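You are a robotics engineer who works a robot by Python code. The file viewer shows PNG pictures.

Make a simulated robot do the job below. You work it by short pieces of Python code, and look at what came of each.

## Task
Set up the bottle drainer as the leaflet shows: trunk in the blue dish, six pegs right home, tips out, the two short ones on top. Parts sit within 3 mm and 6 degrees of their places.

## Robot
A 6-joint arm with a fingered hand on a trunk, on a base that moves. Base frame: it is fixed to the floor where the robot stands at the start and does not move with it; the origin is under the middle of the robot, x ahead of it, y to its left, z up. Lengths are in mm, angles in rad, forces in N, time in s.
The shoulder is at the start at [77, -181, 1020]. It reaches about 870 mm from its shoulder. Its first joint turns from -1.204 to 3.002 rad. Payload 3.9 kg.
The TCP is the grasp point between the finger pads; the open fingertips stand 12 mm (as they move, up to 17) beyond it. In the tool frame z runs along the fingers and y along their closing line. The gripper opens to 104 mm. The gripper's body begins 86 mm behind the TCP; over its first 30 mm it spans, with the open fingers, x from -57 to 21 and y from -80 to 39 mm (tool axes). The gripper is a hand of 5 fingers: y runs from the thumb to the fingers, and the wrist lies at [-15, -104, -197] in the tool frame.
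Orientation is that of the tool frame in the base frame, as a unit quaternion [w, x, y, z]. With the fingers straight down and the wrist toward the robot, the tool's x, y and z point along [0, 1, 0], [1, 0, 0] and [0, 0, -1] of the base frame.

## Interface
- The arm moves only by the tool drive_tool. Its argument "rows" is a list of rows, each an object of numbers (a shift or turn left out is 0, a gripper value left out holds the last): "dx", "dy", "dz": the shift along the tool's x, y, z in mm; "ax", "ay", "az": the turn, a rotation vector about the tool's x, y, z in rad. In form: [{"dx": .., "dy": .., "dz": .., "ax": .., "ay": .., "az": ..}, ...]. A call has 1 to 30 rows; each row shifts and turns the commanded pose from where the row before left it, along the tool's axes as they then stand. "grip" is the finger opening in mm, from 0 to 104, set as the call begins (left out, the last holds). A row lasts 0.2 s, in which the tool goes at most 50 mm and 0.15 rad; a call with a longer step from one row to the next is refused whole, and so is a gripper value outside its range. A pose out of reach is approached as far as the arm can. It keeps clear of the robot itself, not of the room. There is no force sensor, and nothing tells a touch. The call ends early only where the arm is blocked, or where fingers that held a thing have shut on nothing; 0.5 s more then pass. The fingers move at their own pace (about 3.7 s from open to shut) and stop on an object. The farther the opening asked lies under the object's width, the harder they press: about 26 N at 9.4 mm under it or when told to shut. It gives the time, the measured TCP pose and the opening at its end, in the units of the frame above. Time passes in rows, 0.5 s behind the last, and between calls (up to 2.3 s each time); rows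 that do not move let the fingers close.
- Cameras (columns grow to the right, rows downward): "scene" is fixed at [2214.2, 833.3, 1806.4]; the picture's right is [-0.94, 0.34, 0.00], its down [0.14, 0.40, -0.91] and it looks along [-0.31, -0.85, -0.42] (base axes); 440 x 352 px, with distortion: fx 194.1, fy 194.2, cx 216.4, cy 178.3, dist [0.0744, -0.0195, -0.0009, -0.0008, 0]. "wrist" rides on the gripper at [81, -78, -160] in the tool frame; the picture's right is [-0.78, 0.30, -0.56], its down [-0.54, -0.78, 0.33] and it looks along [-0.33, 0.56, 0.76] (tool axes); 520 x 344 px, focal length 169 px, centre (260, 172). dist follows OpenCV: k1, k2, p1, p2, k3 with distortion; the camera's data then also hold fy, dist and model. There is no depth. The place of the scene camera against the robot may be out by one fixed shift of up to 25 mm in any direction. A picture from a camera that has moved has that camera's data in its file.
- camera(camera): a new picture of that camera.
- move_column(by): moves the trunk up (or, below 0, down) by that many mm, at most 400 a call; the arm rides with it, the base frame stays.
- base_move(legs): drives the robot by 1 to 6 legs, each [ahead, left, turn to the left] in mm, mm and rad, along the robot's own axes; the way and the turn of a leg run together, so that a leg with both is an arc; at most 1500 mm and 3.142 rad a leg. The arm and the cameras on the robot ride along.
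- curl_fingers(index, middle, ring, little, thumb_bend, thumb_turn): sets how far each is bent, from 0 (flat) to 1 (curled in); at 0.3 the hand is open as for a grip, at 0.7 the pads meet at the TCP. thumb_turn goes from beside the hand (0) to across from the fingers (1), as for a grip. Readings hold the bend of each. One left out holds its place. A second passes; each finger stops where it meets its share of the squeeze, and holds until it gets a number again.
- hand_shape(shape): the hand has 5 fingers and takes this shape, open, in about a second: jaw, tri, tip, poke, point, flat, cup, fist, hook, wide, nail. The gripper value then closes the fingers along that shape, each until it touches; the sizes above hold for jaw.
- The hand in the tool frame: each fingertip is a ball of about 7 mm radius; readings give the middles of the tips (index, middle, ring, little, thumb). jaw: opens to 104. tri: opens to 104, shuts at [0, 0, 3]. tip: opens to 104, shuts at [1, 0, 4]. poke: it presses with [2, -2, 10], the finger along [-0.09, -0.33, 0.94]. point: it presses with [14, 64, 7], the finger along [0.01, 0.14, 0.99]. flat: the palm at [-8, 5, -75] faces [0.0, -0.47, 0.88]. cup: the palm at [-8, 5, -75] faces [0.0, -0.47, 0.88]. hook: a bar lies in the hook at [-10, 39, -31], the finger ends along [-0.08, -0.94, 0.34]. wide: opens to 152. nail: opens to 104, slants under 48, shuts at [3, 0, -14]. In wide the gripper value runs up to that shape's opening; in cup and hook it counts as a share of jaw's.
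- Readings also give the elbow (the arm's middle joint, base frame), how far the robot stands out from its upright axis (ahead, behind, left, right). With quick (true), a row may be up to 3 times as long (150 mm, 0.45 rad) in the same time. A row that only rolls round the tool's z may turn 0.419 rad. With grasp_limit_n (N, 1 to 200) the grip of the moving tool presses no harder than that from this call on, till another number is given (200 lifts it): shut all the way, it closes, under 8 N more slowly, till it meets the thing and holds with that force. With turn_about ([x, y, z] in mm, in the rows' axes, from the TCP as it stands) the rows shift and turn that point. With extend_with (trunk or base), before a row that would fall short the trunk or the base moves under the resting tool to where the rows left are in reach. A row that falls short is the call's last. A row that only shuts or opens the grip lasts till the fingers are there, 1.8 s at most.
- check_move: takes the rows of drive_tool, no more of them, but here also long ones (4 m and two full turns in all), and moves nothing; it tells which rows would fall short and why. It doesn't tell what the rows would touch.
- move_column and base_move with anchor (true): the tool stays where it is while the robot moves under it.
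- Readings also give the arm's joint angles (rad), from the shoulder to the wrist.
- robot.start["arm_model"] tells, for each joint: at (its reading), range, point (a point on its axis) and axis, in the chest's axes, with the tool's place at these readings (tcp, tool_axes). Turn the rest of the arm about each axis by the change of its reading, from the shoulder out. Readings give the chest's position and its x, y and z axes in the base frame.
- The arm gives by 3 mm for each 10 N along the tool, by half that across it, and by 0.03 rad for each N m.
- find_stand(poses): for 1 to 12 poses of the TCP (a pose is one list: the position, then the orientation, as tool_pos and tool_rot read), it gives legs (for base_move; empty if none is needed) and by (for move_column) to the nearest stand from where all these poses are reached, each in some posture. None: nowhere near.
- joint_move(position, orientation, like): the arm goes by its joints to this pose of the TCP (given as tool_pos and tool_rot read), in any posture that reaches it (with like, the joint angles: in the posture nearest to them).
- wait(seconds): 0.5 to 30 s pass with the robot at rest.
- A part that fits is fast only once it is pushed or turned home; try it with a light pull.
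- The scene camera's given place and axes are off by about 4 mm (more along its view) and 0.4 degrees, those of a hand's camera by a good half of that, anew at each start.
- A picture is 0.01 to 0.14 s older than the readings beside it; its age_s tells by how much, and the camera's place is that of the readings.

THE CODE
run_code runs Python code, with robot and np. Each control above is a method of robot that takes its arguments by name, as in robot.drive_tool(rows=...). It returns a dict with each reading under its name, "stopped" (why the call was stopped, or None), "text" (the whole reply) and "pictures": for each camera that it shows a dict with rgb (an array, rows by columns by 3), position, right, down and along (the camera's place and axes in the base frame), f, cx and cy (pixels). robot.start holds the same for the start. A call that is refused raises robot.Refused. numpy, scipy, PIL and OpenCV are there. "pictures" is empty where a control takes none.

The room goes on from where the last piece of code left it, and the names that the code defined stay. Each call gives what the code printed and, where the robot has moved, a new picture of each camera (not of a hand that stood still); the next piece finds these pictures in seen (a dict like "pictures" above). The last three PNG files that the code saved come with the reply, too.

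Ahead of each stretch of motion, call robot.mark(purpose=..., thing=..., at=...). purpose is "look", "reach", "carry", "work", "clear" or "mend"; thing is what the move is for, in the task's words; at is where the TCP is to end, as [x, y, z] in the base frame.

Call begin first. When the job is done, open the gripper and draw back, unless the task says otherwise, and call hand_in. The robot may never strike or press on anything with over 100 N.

Request:
begin()

```text
The code runs in /workdir/runs/start0.
time: 0.0
tool_pos: [344.9, -375.0, 1096.0]
tool_rot: [-0.001, 0.707, 0.707, 0.001]
finger_gap: 103.7
shape: jaw
bend: [0.3, 0.3, 0.3, 0.3, 0.3, 0.97]
fingertips: [[6.0, 58.2, 3.3], [-10.4, 59.2, 4.6], [-29.2, 59.2, -0.2], [-43.6, 57.2, -19.1], [-0.3, -58.8, 2.3]]
joint angles: [1.196, 1.852, 0.0, 2.258, 1.967, -1.625, 0.654]
elbow: [19.8, -501.2, 1101.7]
trunk travel left (down, up): [-142.0, 316.0]
robot x, y, heading: [1.5, -0.8, -0.002]
stands out: [421.0, 284.0, 284.0, 580.0]
chest position: [40.9, -4.0, 1030.1]
chest axes: [[0.9663, 0.001, -0.2573], [0.0, 1.0, 0.0038], [0.2573, -0.0036, 0.9663]]
at 0 s; pictures: scene, wrist
```

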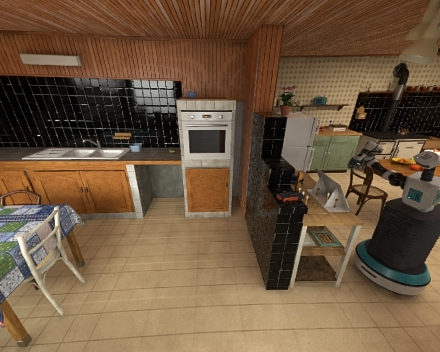

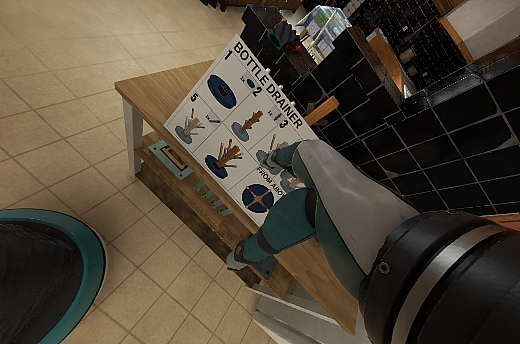

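```python
import numpy as np, cv2
from PIL import Image
print(robot.start.keys())
for k,v in robot.start.items():
    if k not in('pictures',): print(k, v)
for c,p in robot.start['pictures'].items():
    print(c, {k:v for k,v in p.items() if k!='rgb'})
def save(img,name,s=3,box=None):
    if box: img=img[box[1]:box[3],box[0]:box[2]]
    Image.fromarray(cv2.resize(np.ascontiguousarray(img),None,fx=s,fy=s,interpolation=cv2.INTER_CUBIC)).save(name)
P=robot.start['pictures']
save(P['scene']['rgb'],'a.png',3)
save(P['scene']['rgb'],'b.png',7,(260,120,440,310))
save(P['wrist']['rgb'],'c.png',3)
```

```text
dict_keys(['stopped', 'text', 'time', 'tool_pos', 'tool_rot', 'finger_gap', 'shape', 'bend', 'fingertips', 'joint angles', 'elbow', 'trunk travel left (down, up)', 'robot x, y, heading', 'stands out', 'chest position', 'chest axes', 'pictures', 'arm_model'])
stopped None
text time: 0.0
tool_pos: [344.9, -375.0, 1096.0]
tool_rot: [-0.001, 0.707, 0.707, 0.001]
finger_gap: 103.7
shape: jaw
bend: [0.3, 0.3, 0.3, 0.3, 0.3, 0.97]
fingertips: [[6.0, 58.2, 3.3], [-10.4, 59.2, 4.6], [-29.2, 59.2, -0.2], [-43.6, 57.2, -19.1], [-0.3, -58.8, 2.3]]
joint angles: [1.196, 1.852, 0.0, 2.258, 1.967, -1.625, 0.654]
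elbow: [19.8, -501.2, 1101.7]
trunk travel left (down, up): [-142.0, 316.0]
robot x, y, heading: [1.5, -0.8, -0.002]
stands out: [421.0, 284.0, 284.0, 580.0]
chest position: [40.9, -4.0, 1030.1]
chest axes: [[0.9663, 0.001, -0.2573], [0.0, 1.0, 0.0038], [0.2573, -0.0036, 0.9663]]
time 0.0
tool_pos [344.9, -375.0, 1096.0]
tool_rot [-0.001, 0.707, 0.707, 0.001]
finger_gap 103.7
shape jaw
bend [0.3, 0.3, 0.3, 0.3, 0.3, 0.97]
fingertips [[6.0, 58.2, 3.3], [-10.4, 59.2, 4.6], [-29.2, 59.2, -0.2], [-43.6, 57.2, -19.1], [-0.3, -58.8, 2.3]]
joint angles [1.196, 1.852, 0.0, 2.258, 1.967, -1.625, 0.654]
elbow [19.8, -501.2, 1101.7]
trunk travel left (down, up) [-142.0, 316.0]
robot x, y, heading [1.5, -0.8, -0.002]
stands out [421.0, 284.0, 284.0, 580.0]
chest position [40.9, -4.0, 1030.1]
chest axes [[0.9663, 0.001, -0.2573], [0.0, 1.0, 0.0038], [0.2573, -0.0036, 0.9663]]
arm_model {'at': [1.19538, 1.85232, 0.0, 2.25863, 1.96768, -1.62403, 0.65537], 'range': [[-1.15192, 2.96706], [-0.40143, 2.56563], [0.0, 0.0], [0.03491, 2.51327], [-2.86234, 2.86234], [-2.00713, 2.00713], [-3.00197, 3.00197]], 'point': [[38.5, -107.8, 1.2], [38.4, -177.5, 1.5], [12.7, -272.8, 11.9], [-36.5, -495.1, 64.0], [7.8, -457.8, 147.4], [123.1, -380.6, 311.7], [166.4, -380.8, 277.8]], 'axis': [[-0.001, -1.0, 0.0036], [-0.3656, -0.003, -0.9308], [0.0, 0.0, 0.0], [-0.8939, 0.2799, 0.3502], [0.4472, 0.6118, 0.6524], [0.3747, -0.7905, 0.4845], [0.7872, -0.0049, -0.6167]], 'slides': [False, False, False, False, False, False, False], 'tcp': [274.8, -366.8, 148.0], 'tool_axes': [[0.0015, 1.0, -0.006], [0.9663, 0.0001, 0.2576], [0.2576, -0.0062, -0.9662]]}
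scene {'position': array([2214.2,  833.3, 1806.4]), 'right': array([-0.9407,  0.3393,  0.    ]), 'down': array([ 0.1433,  0.3973, -0.9064]), 'along': array([-0.3076, -0.8527, -0.4223]), 'f': 194.1, 'cx': 216.4, 'cy': 178.3, 'fy': 194.2, 'dist': array([ 0.0744, -0.0195, -0.0009, -0.0008,  0.    ]), 'model': 'radial', 'age_s': 0.02}
wrist {'position': array([ 267.6, -293.2, 1257.8]), 'right': array([ 0.2957, -0.7774,  0.5552]), 'down': array([-0.7775, -0.5336, -0.3329]), 'along': array([ 0.555 , -0.3332, -0.7622]), 'f': 169.1, 'cx': 260.0, 'cy': 172.0, 'age_s': 0.032}
at 0 s; pictures: a.png, b.png, c.png
```

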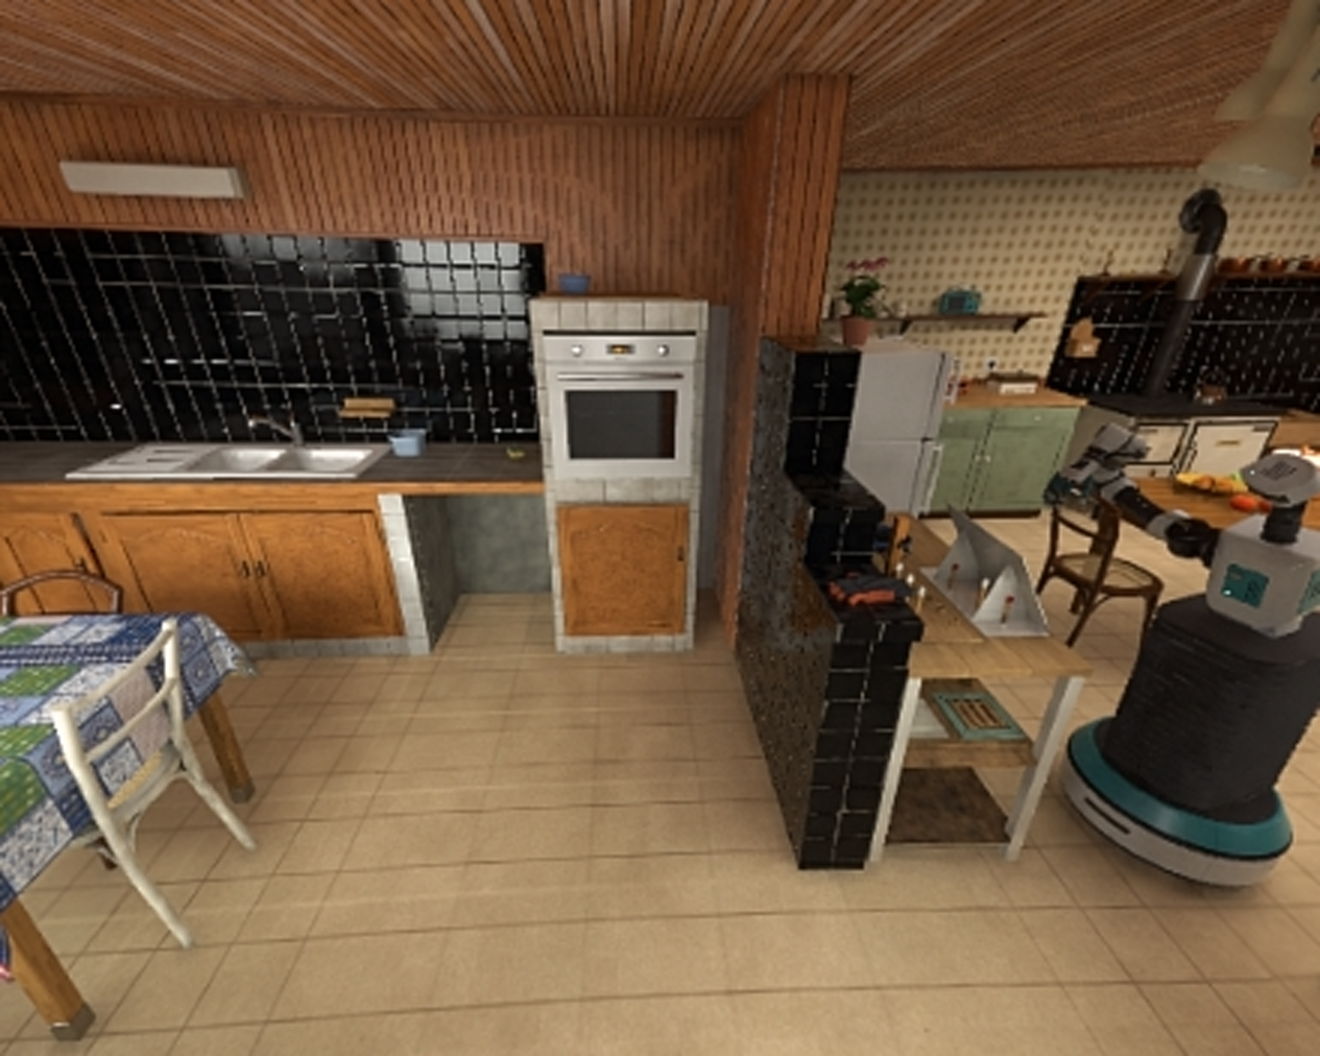

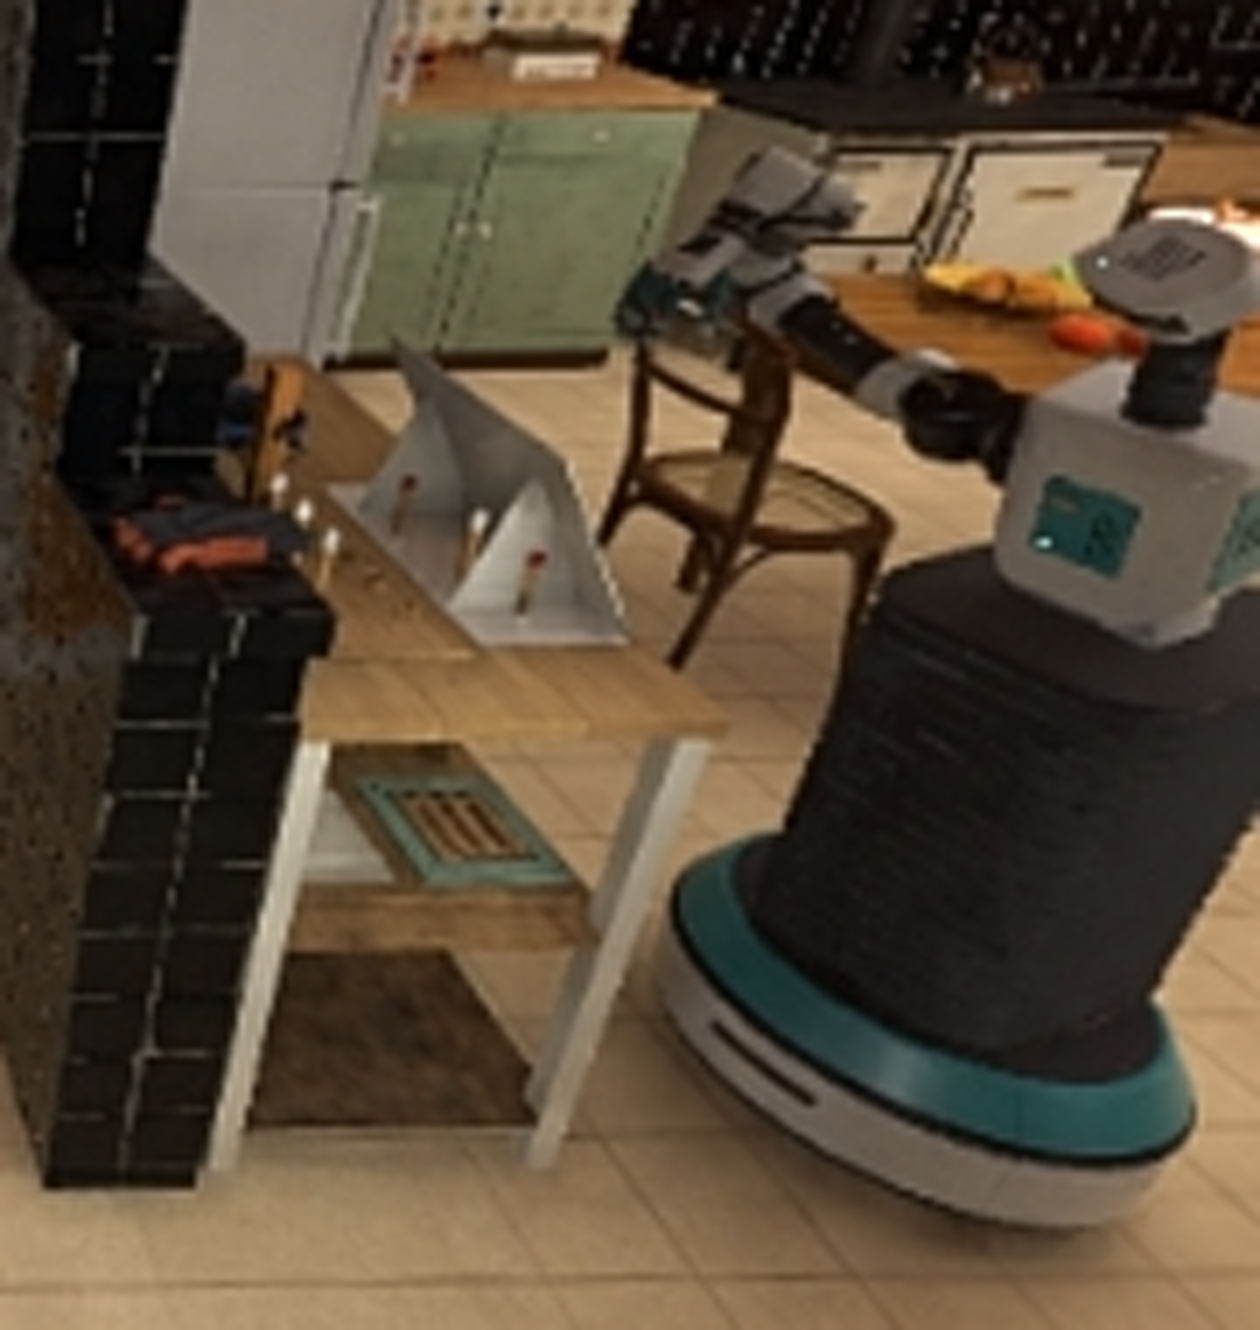

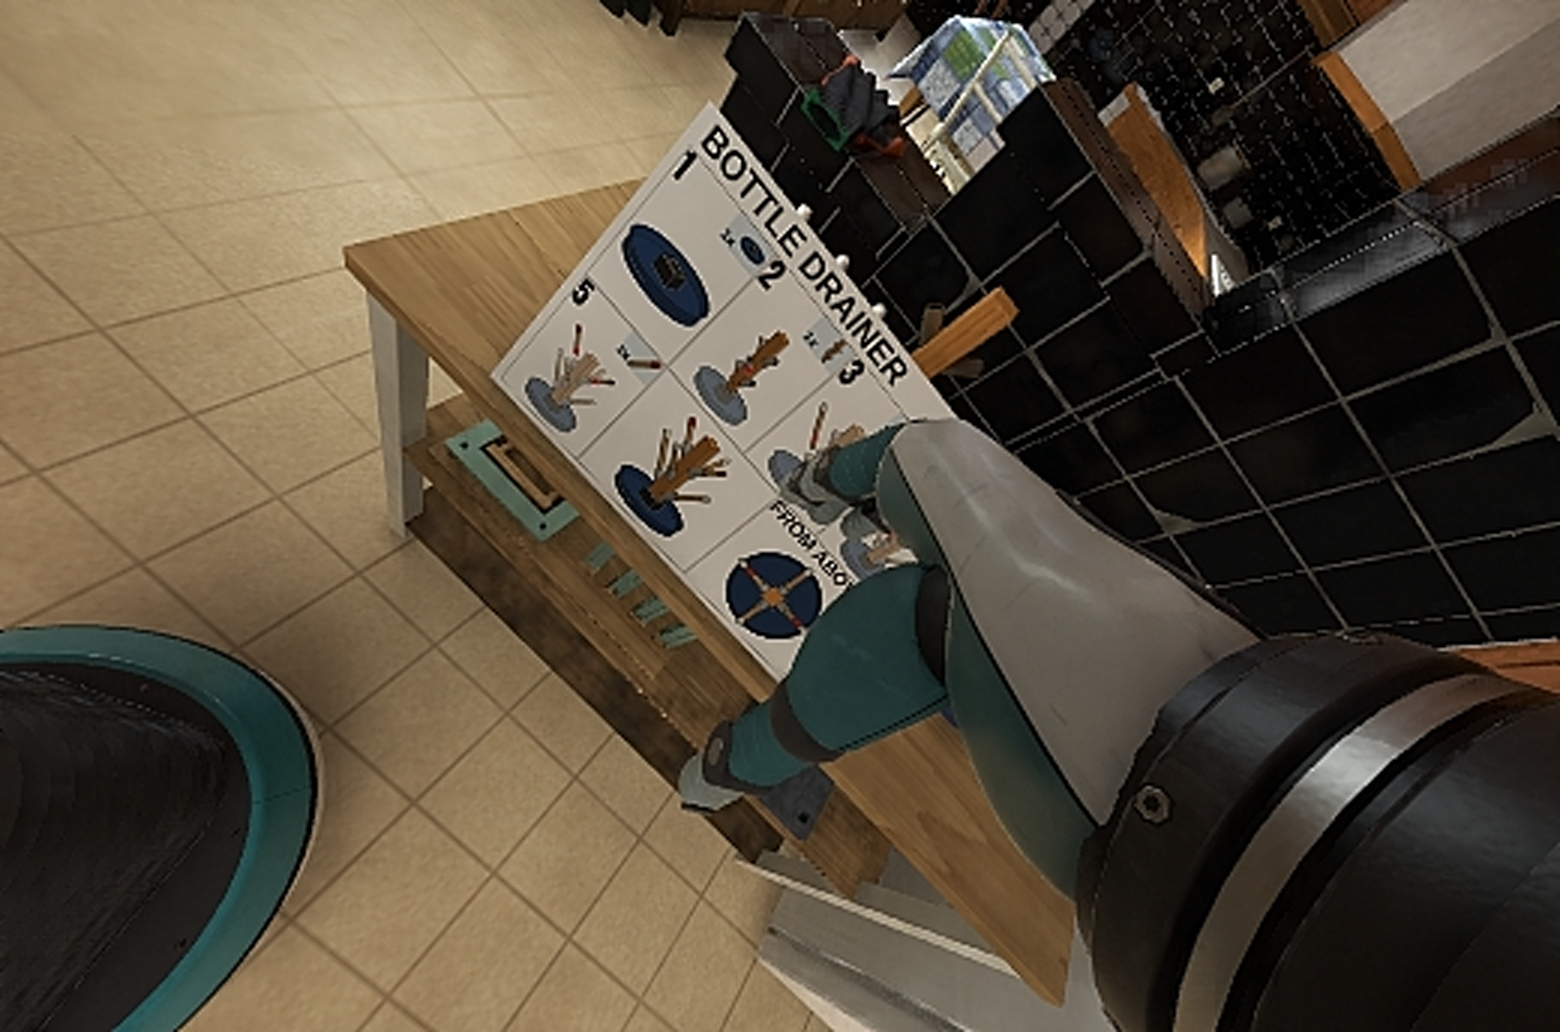

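```python
from scipy.spatial.transform import Rotation as Rot
np.set_printoptions(precision=3,suppress=True,linewidth=160)
def q2R(q): return Rot.from_quat([q[1],q[2],q[3],q[0]]).as_matrix()
def R2q(R):
    q=Rot.from_matrix(R).as_quat(); return [q[3],q[0],q[1],q[2]]
def camR(p): return np.array([p['right'],p['down'],p['along']],float)
def camK(p): return np.array([[p['f'],0,p['cx']],[0,p.get('fy',p['f']),p['cy']],[0,0,1.]])
def camD(p): return np.array(p.get('dist',np.zeros(5)),float)
def ray(p,uv):
    x=cv2.undistortPoints(np.array([[uv]],float),camK(p),camD(p))[0,0]
    d=camR(p).T@np.array([x[0],x[1],1.]); return d/np.linalg.norm(d)
def proj(p,X):
    X=np.atleast_2d(np.array(X,float)); Y=(X-p['position'])@camR(p).T
    uv,_=cv2.projectPoints(Y,np.zeros(3),np.zeros(3),camK(p),camD(p)); return uv[:,0]
def onz(p,uv,z):
    d=ray(p,uv); return p['position']+d*(z-p['position'][2])/d[2]
def tri(obs):
    A=np.zeros((3,3));b=np.zeros(3)
    for p,uv in obs:
        d=ray(p,uv);M=np.eye(3)-np.outer(d,d);A+=M;b+=M@p['position']
    X=np.linalg.solve(A,b)
    return X,[ (proj(p,X)[0]-uv).round(1).tolist() for p,uv in obs]
def snap(c,n=1):
    ps=[robot.camera(camera=c)['pictures'][c] for i in range(n)]
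    p=dict(ps[-1]); p['rgb']=np.mean([q['rgb'].astype(float) for q in ps],0).round().astype(np.uint8); return p
r=robot.camera(camera='scene'); print(r['text'])
S0=snap('scene',6); W0=snap('wrist',6)
print(robot.camera(camera='scene')['text'])
save(S0['rgb'],'a.png',14,(280,155,370,235))
# leaflet rectification
src=np.float32([[711/3,101/3],[491/3,376/3],[778/3,681/3],[950/3,413/3]])
save(W0['rgb'],'b.png',7,(155,25,350,235))
print(tri([(S0,(260+730/7,120+715/7)),(W0,(345/3,247/3))]))
print(tri([(S0,(260+628/7,120+641/7)),(W0,(491/3,376/3))]))
print(tri([(S0,(260+565/7,120+460/7)),(W0,(711/3,101/3))]))
print(tri([(S0,(260+288/7,120+368/7)),(W0,(1007/3,300/3))]))
for a,b in [((331,541),(803,213)),((304,511),(842,262)),((280,486),(879,310))]:
    print(tri([(S0,(260+a[0]/7,120+a[1]/7)),(W0,(b[0]/3,b[1]/3))]))
```

```text
taken
taken
(array([596.245, -19.659, 774.111]), [[1.2, 0.3], [3.8, 1.3]])
(array([ 566.996, -171.551,  771.518]), [[0.8, 0.3], [2.3, 0.4]])
(array([ 718.087, -214.46 , 1038.583]), [[0.4, 0.3], [1.5, 0.2]])
(array([ 837.011, -545.898, 1047.929]), [[-0.1, -0.2], [-0.7, 0.2]])
(array([ 933.6  , -324.556,  910.039]), [[-0.1, -0.1], [-0.3, 0.0]])
(array([ 910.256, -397.876,  910.915]), [[-0.1, -0.1], [-0.3, 0.0]])
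(array([ 886.654, -470.128,  909.478]), [[-0.2, -0.3], [-0.8, 0.1]])
at 0 s; pictures: a.png, b.png
```

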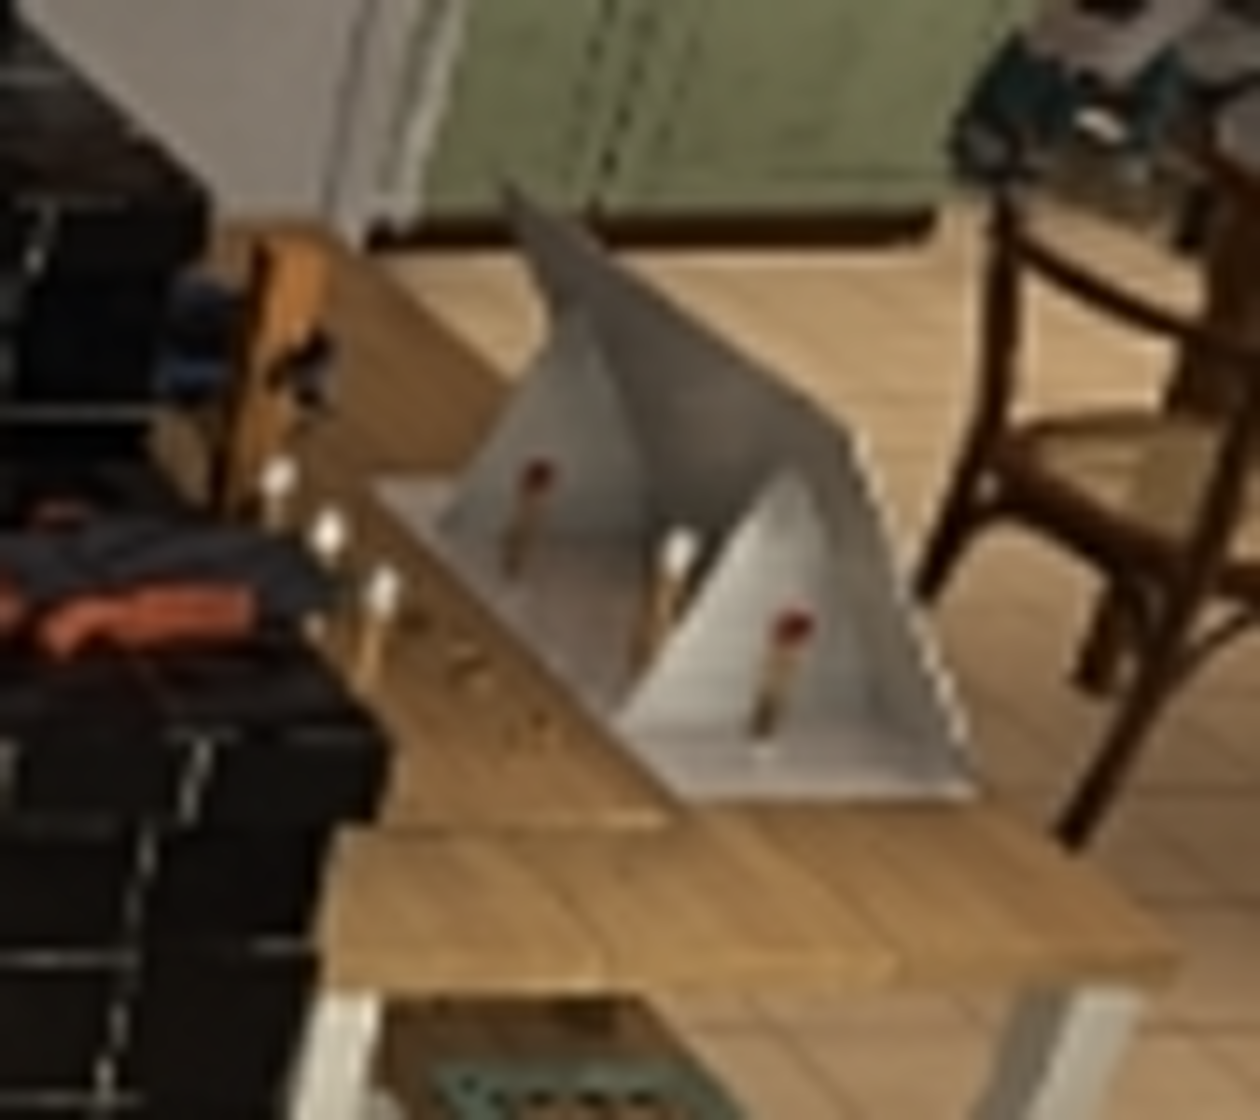

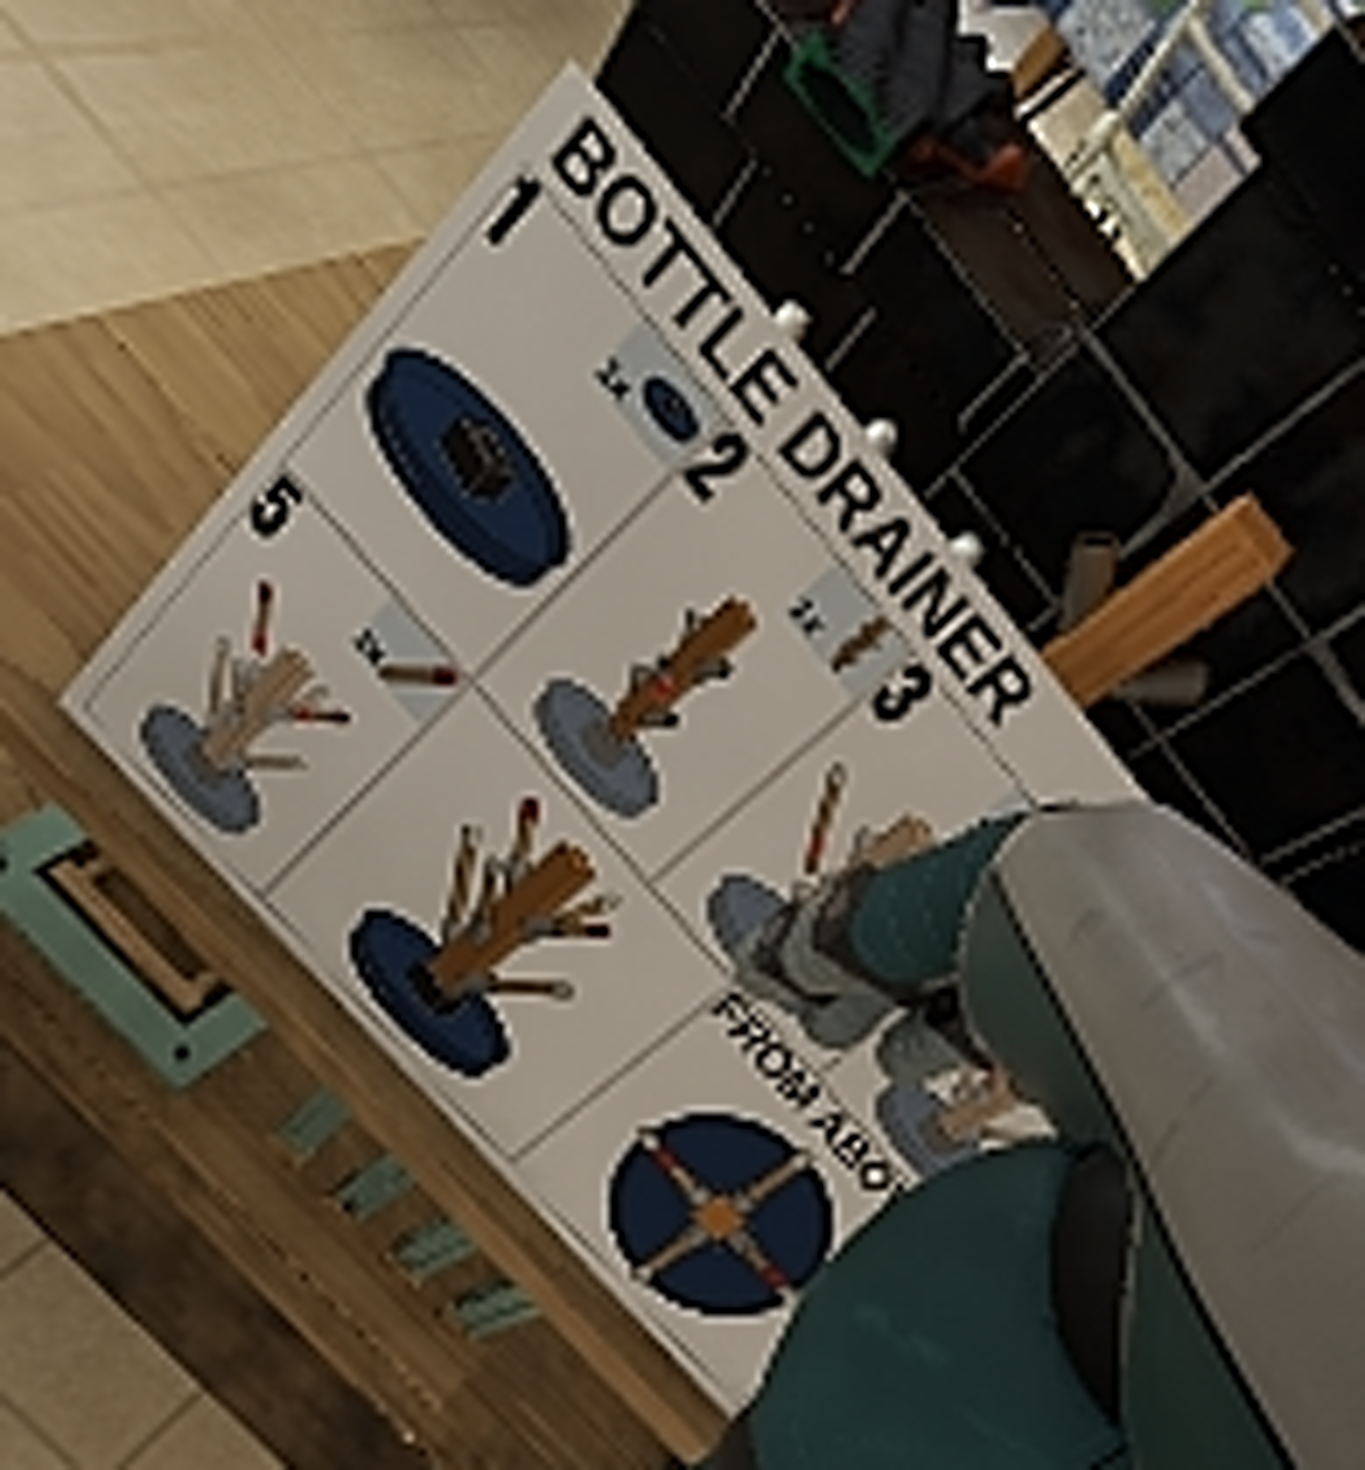

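```python
th=np.radians(-18); U=np.array([np.cos(th),np.sin(th),0]); V=np.array([-np.sin(th),np.cos(th),0]); Z=np.array([0,0,1.])
T=np.array([U,V,Z])
def sc(x,y): return ((x+.5)/14-.5+280,(y+.5)/14-.5+155)
for n,xy,z in [('tbl near corner',(1180,955),772),('tbl back corner',(320,965),772),('far corner',(330,222),772),('leaf foot',(975,795),772),('leaf foot back',(680,800),772),('leaf foot far back',(372,485),772),('leaf top far',(503,180),1038),('leaf top',(848,430),1038),('red1',(792,627),880),('red1 foot',(762,745),790),('white4',(680,548),910),('red2',(538,478),880),('red2 foot',(512,578),790),('blue',(190,370),785),('blue2',(200,300),785),('board corner',(665,820),790),('board c2',(350,828),790),('ledge',(385,740),1000),('ledge',(385,740),950)]:
    X=onz(S0,sc(*xy),z); print(n,X.round(),(T@X).round())
for n,xy,z in [('wall foot',(260+200/7,120+1185/7),0),('wall foot2',(260+45/7,120+1188/7),0),('leg',(260+540/7,120+1165/7),0),('leg',(260+220/7,120+1170/7),0),('chair',(260+678/7,120+665/7),0),('chair',(260+603/7,120+543/7),0)]:
    X=onz(S0,xy,z); print(n,X.round(),(T@X).round())
for n,xy,z in [('corner',(345/3,247/3),772),('corner R',(1060/3,1000/3),772),('blue',(945/3,715/3),780),('leaf',(778/3,681/3),772),('R edge',(1075/3,910/3),772),('fridge',(760/3,958/3),0),('fridge',(830/3,1030/3),0)]:
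    X=onz(W0,xy,z); print(n,X.round(),(T@X).round())
# rectified leaflet
A=np.array([567,-171.5,771.5]);B=np.array([718,-214.5,1038.6]);e2=(B-A);L=np.linalg.norm(e2);e2/=L
def rect(p,O,e1,e2,w,h,s):
    xs,ys=np.meshgrid(np.arange(int(w*s))/s,np.arange(int(h*s))/s)
    X=O+xs[...,None]*e1+ys[...,None]*e2
    uv=proj(p,X.reshape(-1,3)).reshape(xs.shape+(2,)).astype(np.float32)
    return cv2.remap(p['rgb'],uv[...,0],uv[...,1],cv2.INTER_CUBIC)
Image.fromarray(rect(W0,B+20*V+20*e2,-V,-e2,520,360,2.8)).save('a.png')
```

```text
tbl near corner [610. -23. 772.] [587. 167. 772.]
tbl back corner [1089. -174.  772.] [1090.  171.  772.]
far corner [  263. -1093.   772.] [ 588. -958.  772.]
leaf foot [ 571. -181.  772.] [599.   4. 772.]
leaf foot back [ 751. -236.  772.] [787.   7. 772.]
leaf foot far back [ 619. -646.  772.] [ 789. -423.  772.]
leaf top far [ 589. -620. 1038.] [ 752. -407. 1038.]
leaf top [ 712. -228. 1038.] [ 748.    3. 1038.]
red1 [ 679. -250.  880.] [723. -28. 880.]
red1 foot [ 675. -249.  790.] [719. -28. 790.]
white4 [ 710. -313.  910.] [772. -79. 910.]
red2 [ 669. -462.  880.] [ 779. -232.  880.]
red2 foot [ 658. -472.  790.] [ 772. -246.  790.]
blue [ 631. -845.  785.] [ 862. -609.  785.]
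blue2 [ 525. -962.  785.] [ 797. -752.  785.]
board corner [ 803. -204.  790.] [827.  54. 790.]
board c2 [ 993. -260.  790.] [1025.   60.  790.]
ledge [1171.  -91. 1000.] [1142.  275. 1000.]
ledge [1107. -149.  950.] [1099.  200.  950.]
wall foot [1106. -158.    0.] [1101.  191.    0.]
wall foot2 [1313. -224.    0.] [1318.  193.    0.]
leg [635. -33.   0.] [614. 165.   0.]
leg [1065. -167.    0.] [1064.  170.    0.]
chair [-674. -829.    0.] [-385. -997.    0.]
chair [ -994. -1267.     0.] [ -554. -1512.     0.]
corner [594. -11. 772.] [569. 173. 772.]
corner R [  253. -1092.   772.] [ 578. -960.  772.]
blue [ 500. -827.  780.] [ 731. -632.  780.]
leaf [ 435. -574.  772.] [ 591. -411.  772.]
R edge [  353. -1128.   772.] [ 685. -964.  772.]
fridge [  111. -1192.     0.] [  473. -1099.     0.]
fridge [   22. -1437.     0.] [  466. -1360.     0.]
at 0 s; pictures: a.png
```

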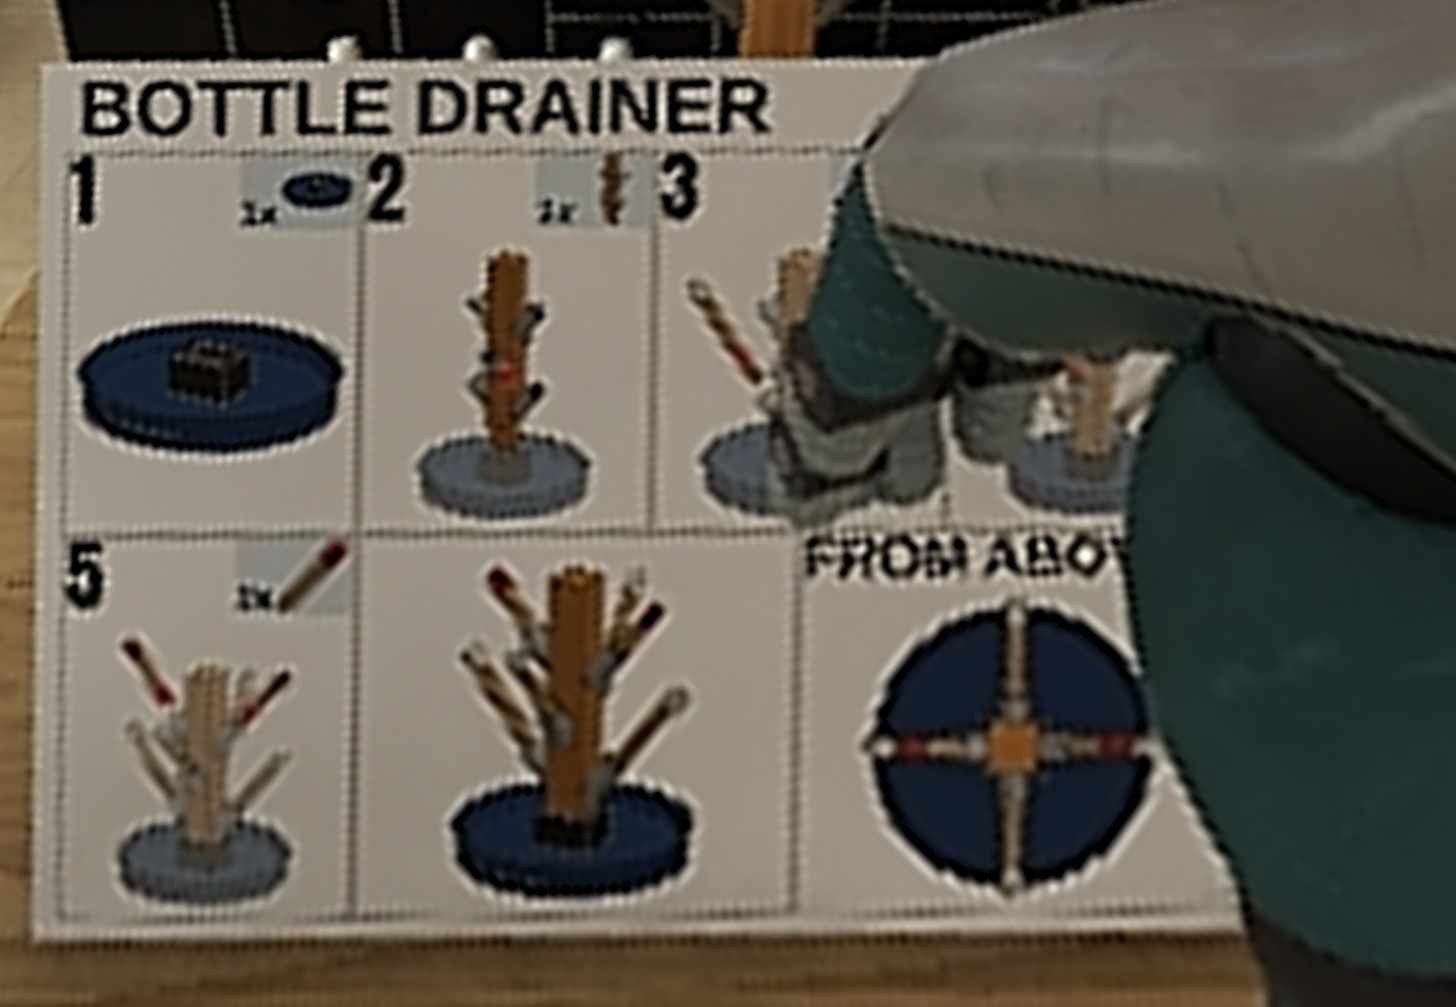

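```python
def show(r):
    print({k:r[k] for k in ('stopped','time','tool_pos','tool_rot','finger_gap','joint angles','elbow','robot x, y, heading','chest position','trunk travel left (down, up)','stands out') if k in r})
b=260*U-200*V; print(b)
robot.mark(purpose='reach',thing='trunk of the bottle drainer',at=[345+b[0],-375+b[1],1336])
r=robot.move_column(by=240); print(r['text'])
W1=snap('wrist',3)
r=robot.base_move(legs=[[float(b[0]),float(b[1]),0]]); print(r['text'])
last=r
W2=snap('wrist',3)
save(W1['rgb'],'a.png',3);save(W2['rgb'],'b.png',3)
```

```text
[ 185.471 -270.556    0.   ]
time: 3.5
tool_pos: [342.5, -374.9, 1337.6]
tool_rot: [-0.002, 0.707, 0.708, 0.001]
finger_gap: 103.7
shape: jaw
bend: [0.3, 0.3, 0.3, 0.3, 0.3, 0.97]
fingertips: [[6.0, 58.2, 3.3], [-10.4, 59.2, 4.6], [-29.2, 59.2, -0.2], [-43.6, 57.2, -19.1], [-0.3, -58.8, 2.3]]
joint angles: [0.564, 2.161, 0.0, 2.182, 2.021, -1.162, 0.545]
elbow: [-57.3, -456.9, 1453.6]
trunk travel left (down, up): [-382.0, 76.0]
robot x, y, heading: [1.5, -0.8, -0.002]
stands out: [419.0, 284.0, 284.0, 542.0]
chest position: [-24.9, -5.3, 1280.0]
chest axes: [[0.9999, 0.0001, -0.0161], [0.0, 1.0, 0.0038], [0.0161, -0.0038, 0.9999]]
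time: 6.2
tool_pos: [528.5, -647.6, 1339.7]
tool_rot: [-0.001, 0.707, 0.708, 0.001]
finger_gap: 103.7
shape: jaw
bend: [0.3, 0.3, 0.3, 0.3, 0.3, 0.97]
fingertips: [[6.0, 58.2, 3.3], [-10.4, 59.2, 4.6], [-29.2, 59.2, -0.2], [-43.6, 57.2, -19.1], [-0.3, -58.8, 2.3]]
joint angles: [0.562, 2.166, 0.0, 2.18, 2.023, -1.159, 0.543]
elbow: [128.7, -727.2, 1451.5]
trunk travel left (down, up): [-382.0, 76.0]
robot x, y, heading: [187.0, -274.9, 0.003]
stands out: [420.0, 316.0, 291.0, 542.0]
chest position: [159.4, -277.5, 1277.6]
chest axes: [[0.9999, 0.0015, -0.0163], [-0.0014, 1.0, 0.0043], [0.0163, -0.0043, 0.9999]]
at 6 s; pictures: scene, wrist, a.png, b.png
```

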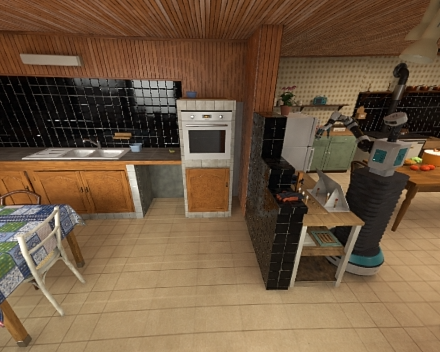

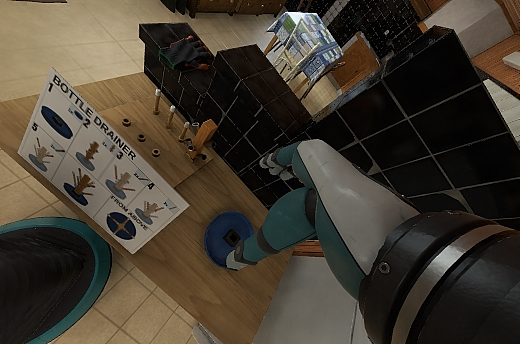

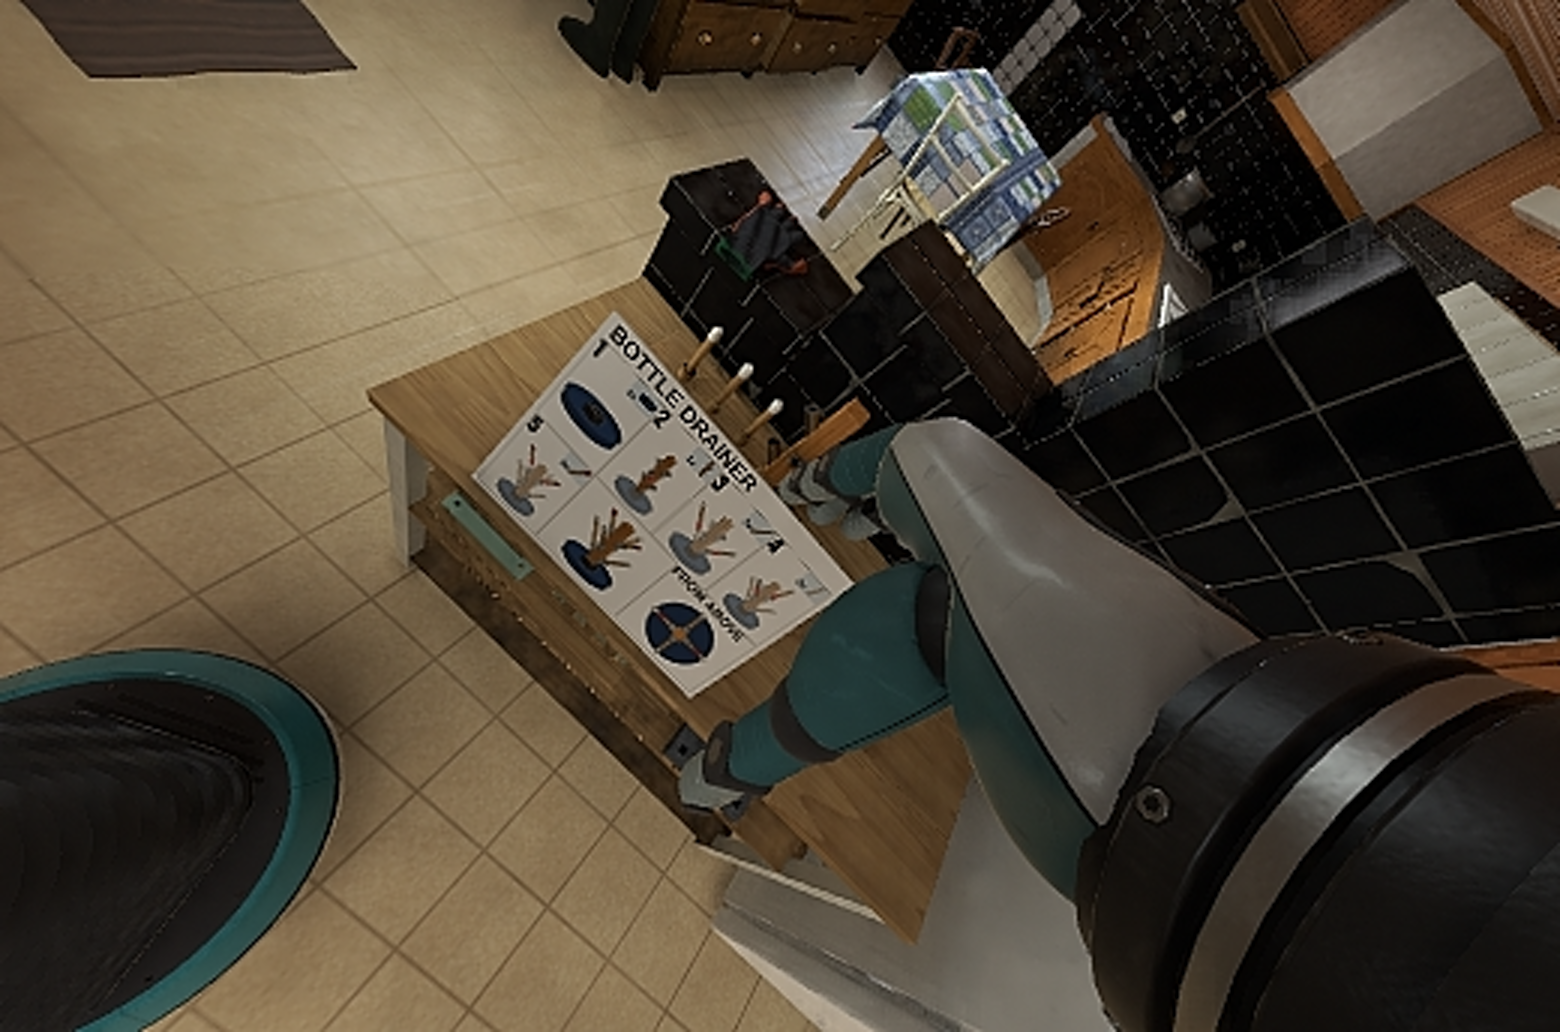

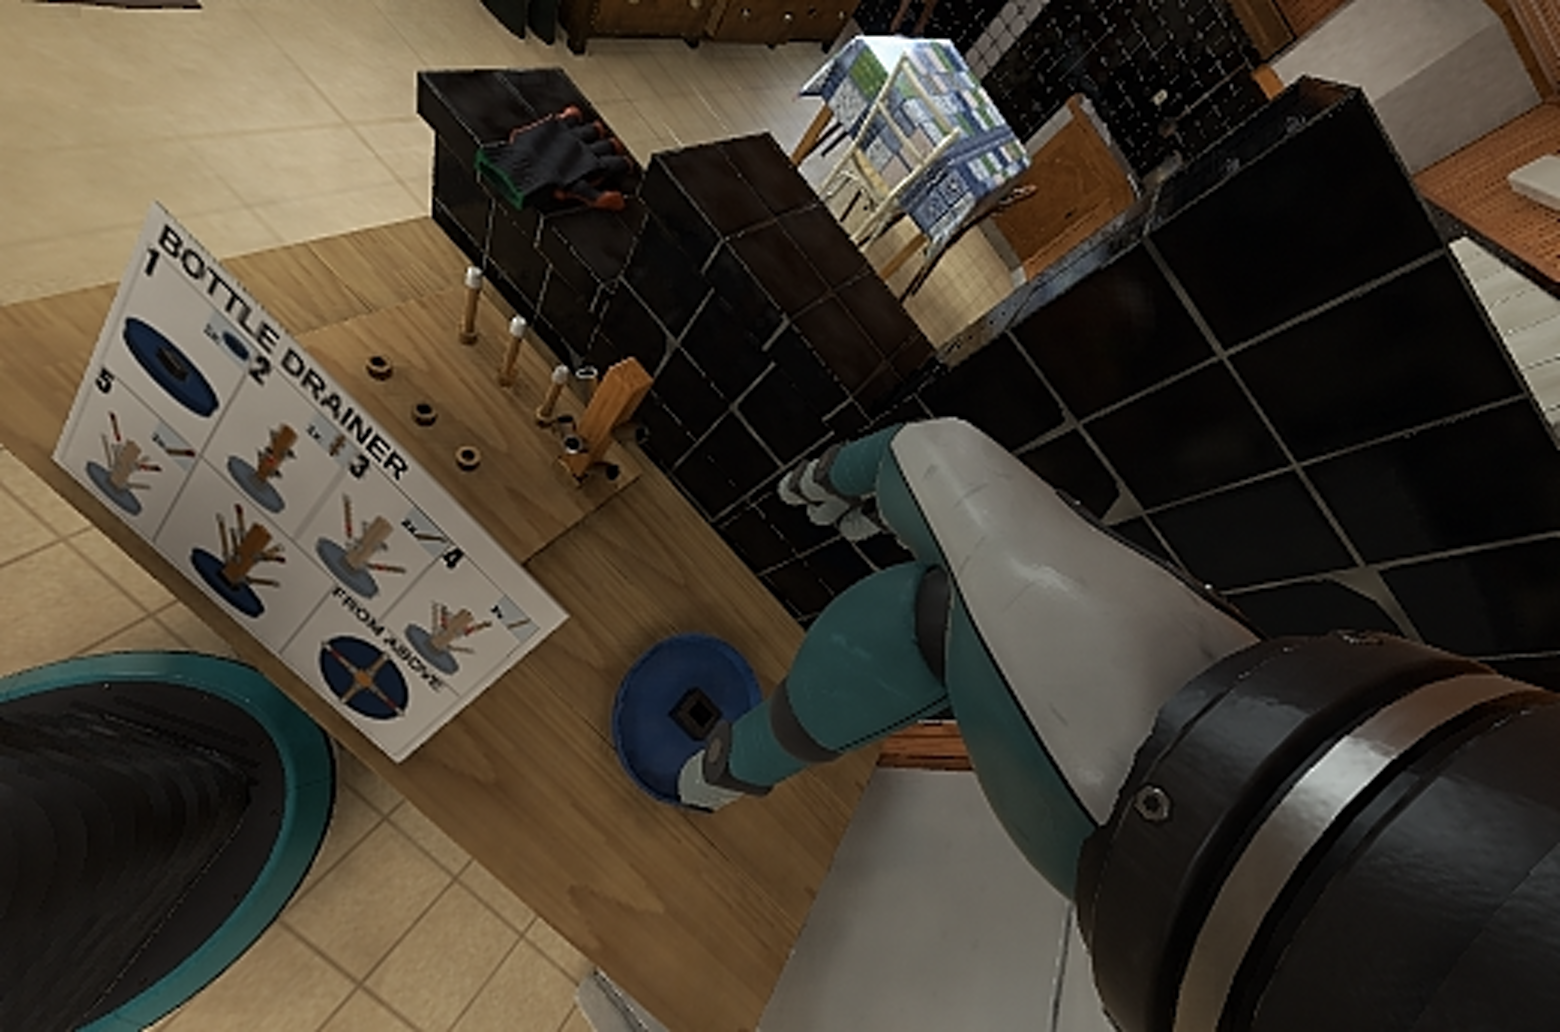

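```python
from PIL import ImageDraw
def crop(p,box,name,s=8,pts=None,lines=None,gamma=1.0,grid=10):
    img=p['rgb'][box[1]:box[3],box[0]:box[2]]
    img=(255*(img/255.)**gamma).astype(np.uint8)
    im=Image.fromarray(cv2.resize(np.ascontiguousarray(img),None,fx=s,fy=s,interpolation=cv2.INTER_CUBIC))
    d=ImageDraw.Draw(im)
    f=lambda uv:((uv[0]-box[0]+.5)*s-.5,(uv[1]-box[1]+.5)*s-.5)
    for x in range((box[0]//grid+1)*grid,box[2],grid):
        X=f((x,0))[0]; d.line([(X,0),(X,8)],fill=(255,255,0)); d.text((X+2,8),str(x),fill=(255,255,0))
        for y in range((box[1]//grid+1)*grid,box[3],grid):
            Y=f((0,y))[1]; d.ellipse([X-1,Y-1,X+1,Y+1],fill=(255,255,0))
    for y in range((box[1]//grid+1)*grid,box[3],grid):
        Y=f((0,y))[1]; d.line([(0,Y),(8,Y)],fill=(255,255,0)); d.text((10,Y-4),str(y),fill=(255,255,0))
    if pts is not None:
        for uv in proj(p,pts):
            X,Y=f(uv); d.ellipse([X-3,Y-3,X+3,Y+3],outline=(0,255,0))
    if lines is not None:
        for L in lines:
            d.line([f(uv) for uv in proj(p,L)],fill=(0,255,255),width=1)
    if name: im.save(name)
    return im
def px(box,s,x,y): return ((x+.5)/s-.5+box[0],(y+.5)/s-.5+box[1])
S1=snap('scene',8)
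crop(W2,(110,80,230,195),'a.png',11,gamma=.7)
crop(W2,(195,200,265,280),'b.png',14,gamma=.6)
crop(S1,(300,175,356,220),'c.png',24,gamma=.9,grid=5)
print({k:v for k,v in W2.items() if k!='rgb'})
```

```text
{'position': array([ 451. , -566.4, 1498.6]), 'right': array([ 0.298, -0.777,  0.555]), 'down': array([-0.776, -0.536, -0.333]), 'along': array([ 0.556, -0.331, -0.762]), 'f': 169.1, 'cx': 260.0, 'cy': 172.0, 'age_s': 0.043}
at 6 s; pictures: a.png, b.png, c.png
```

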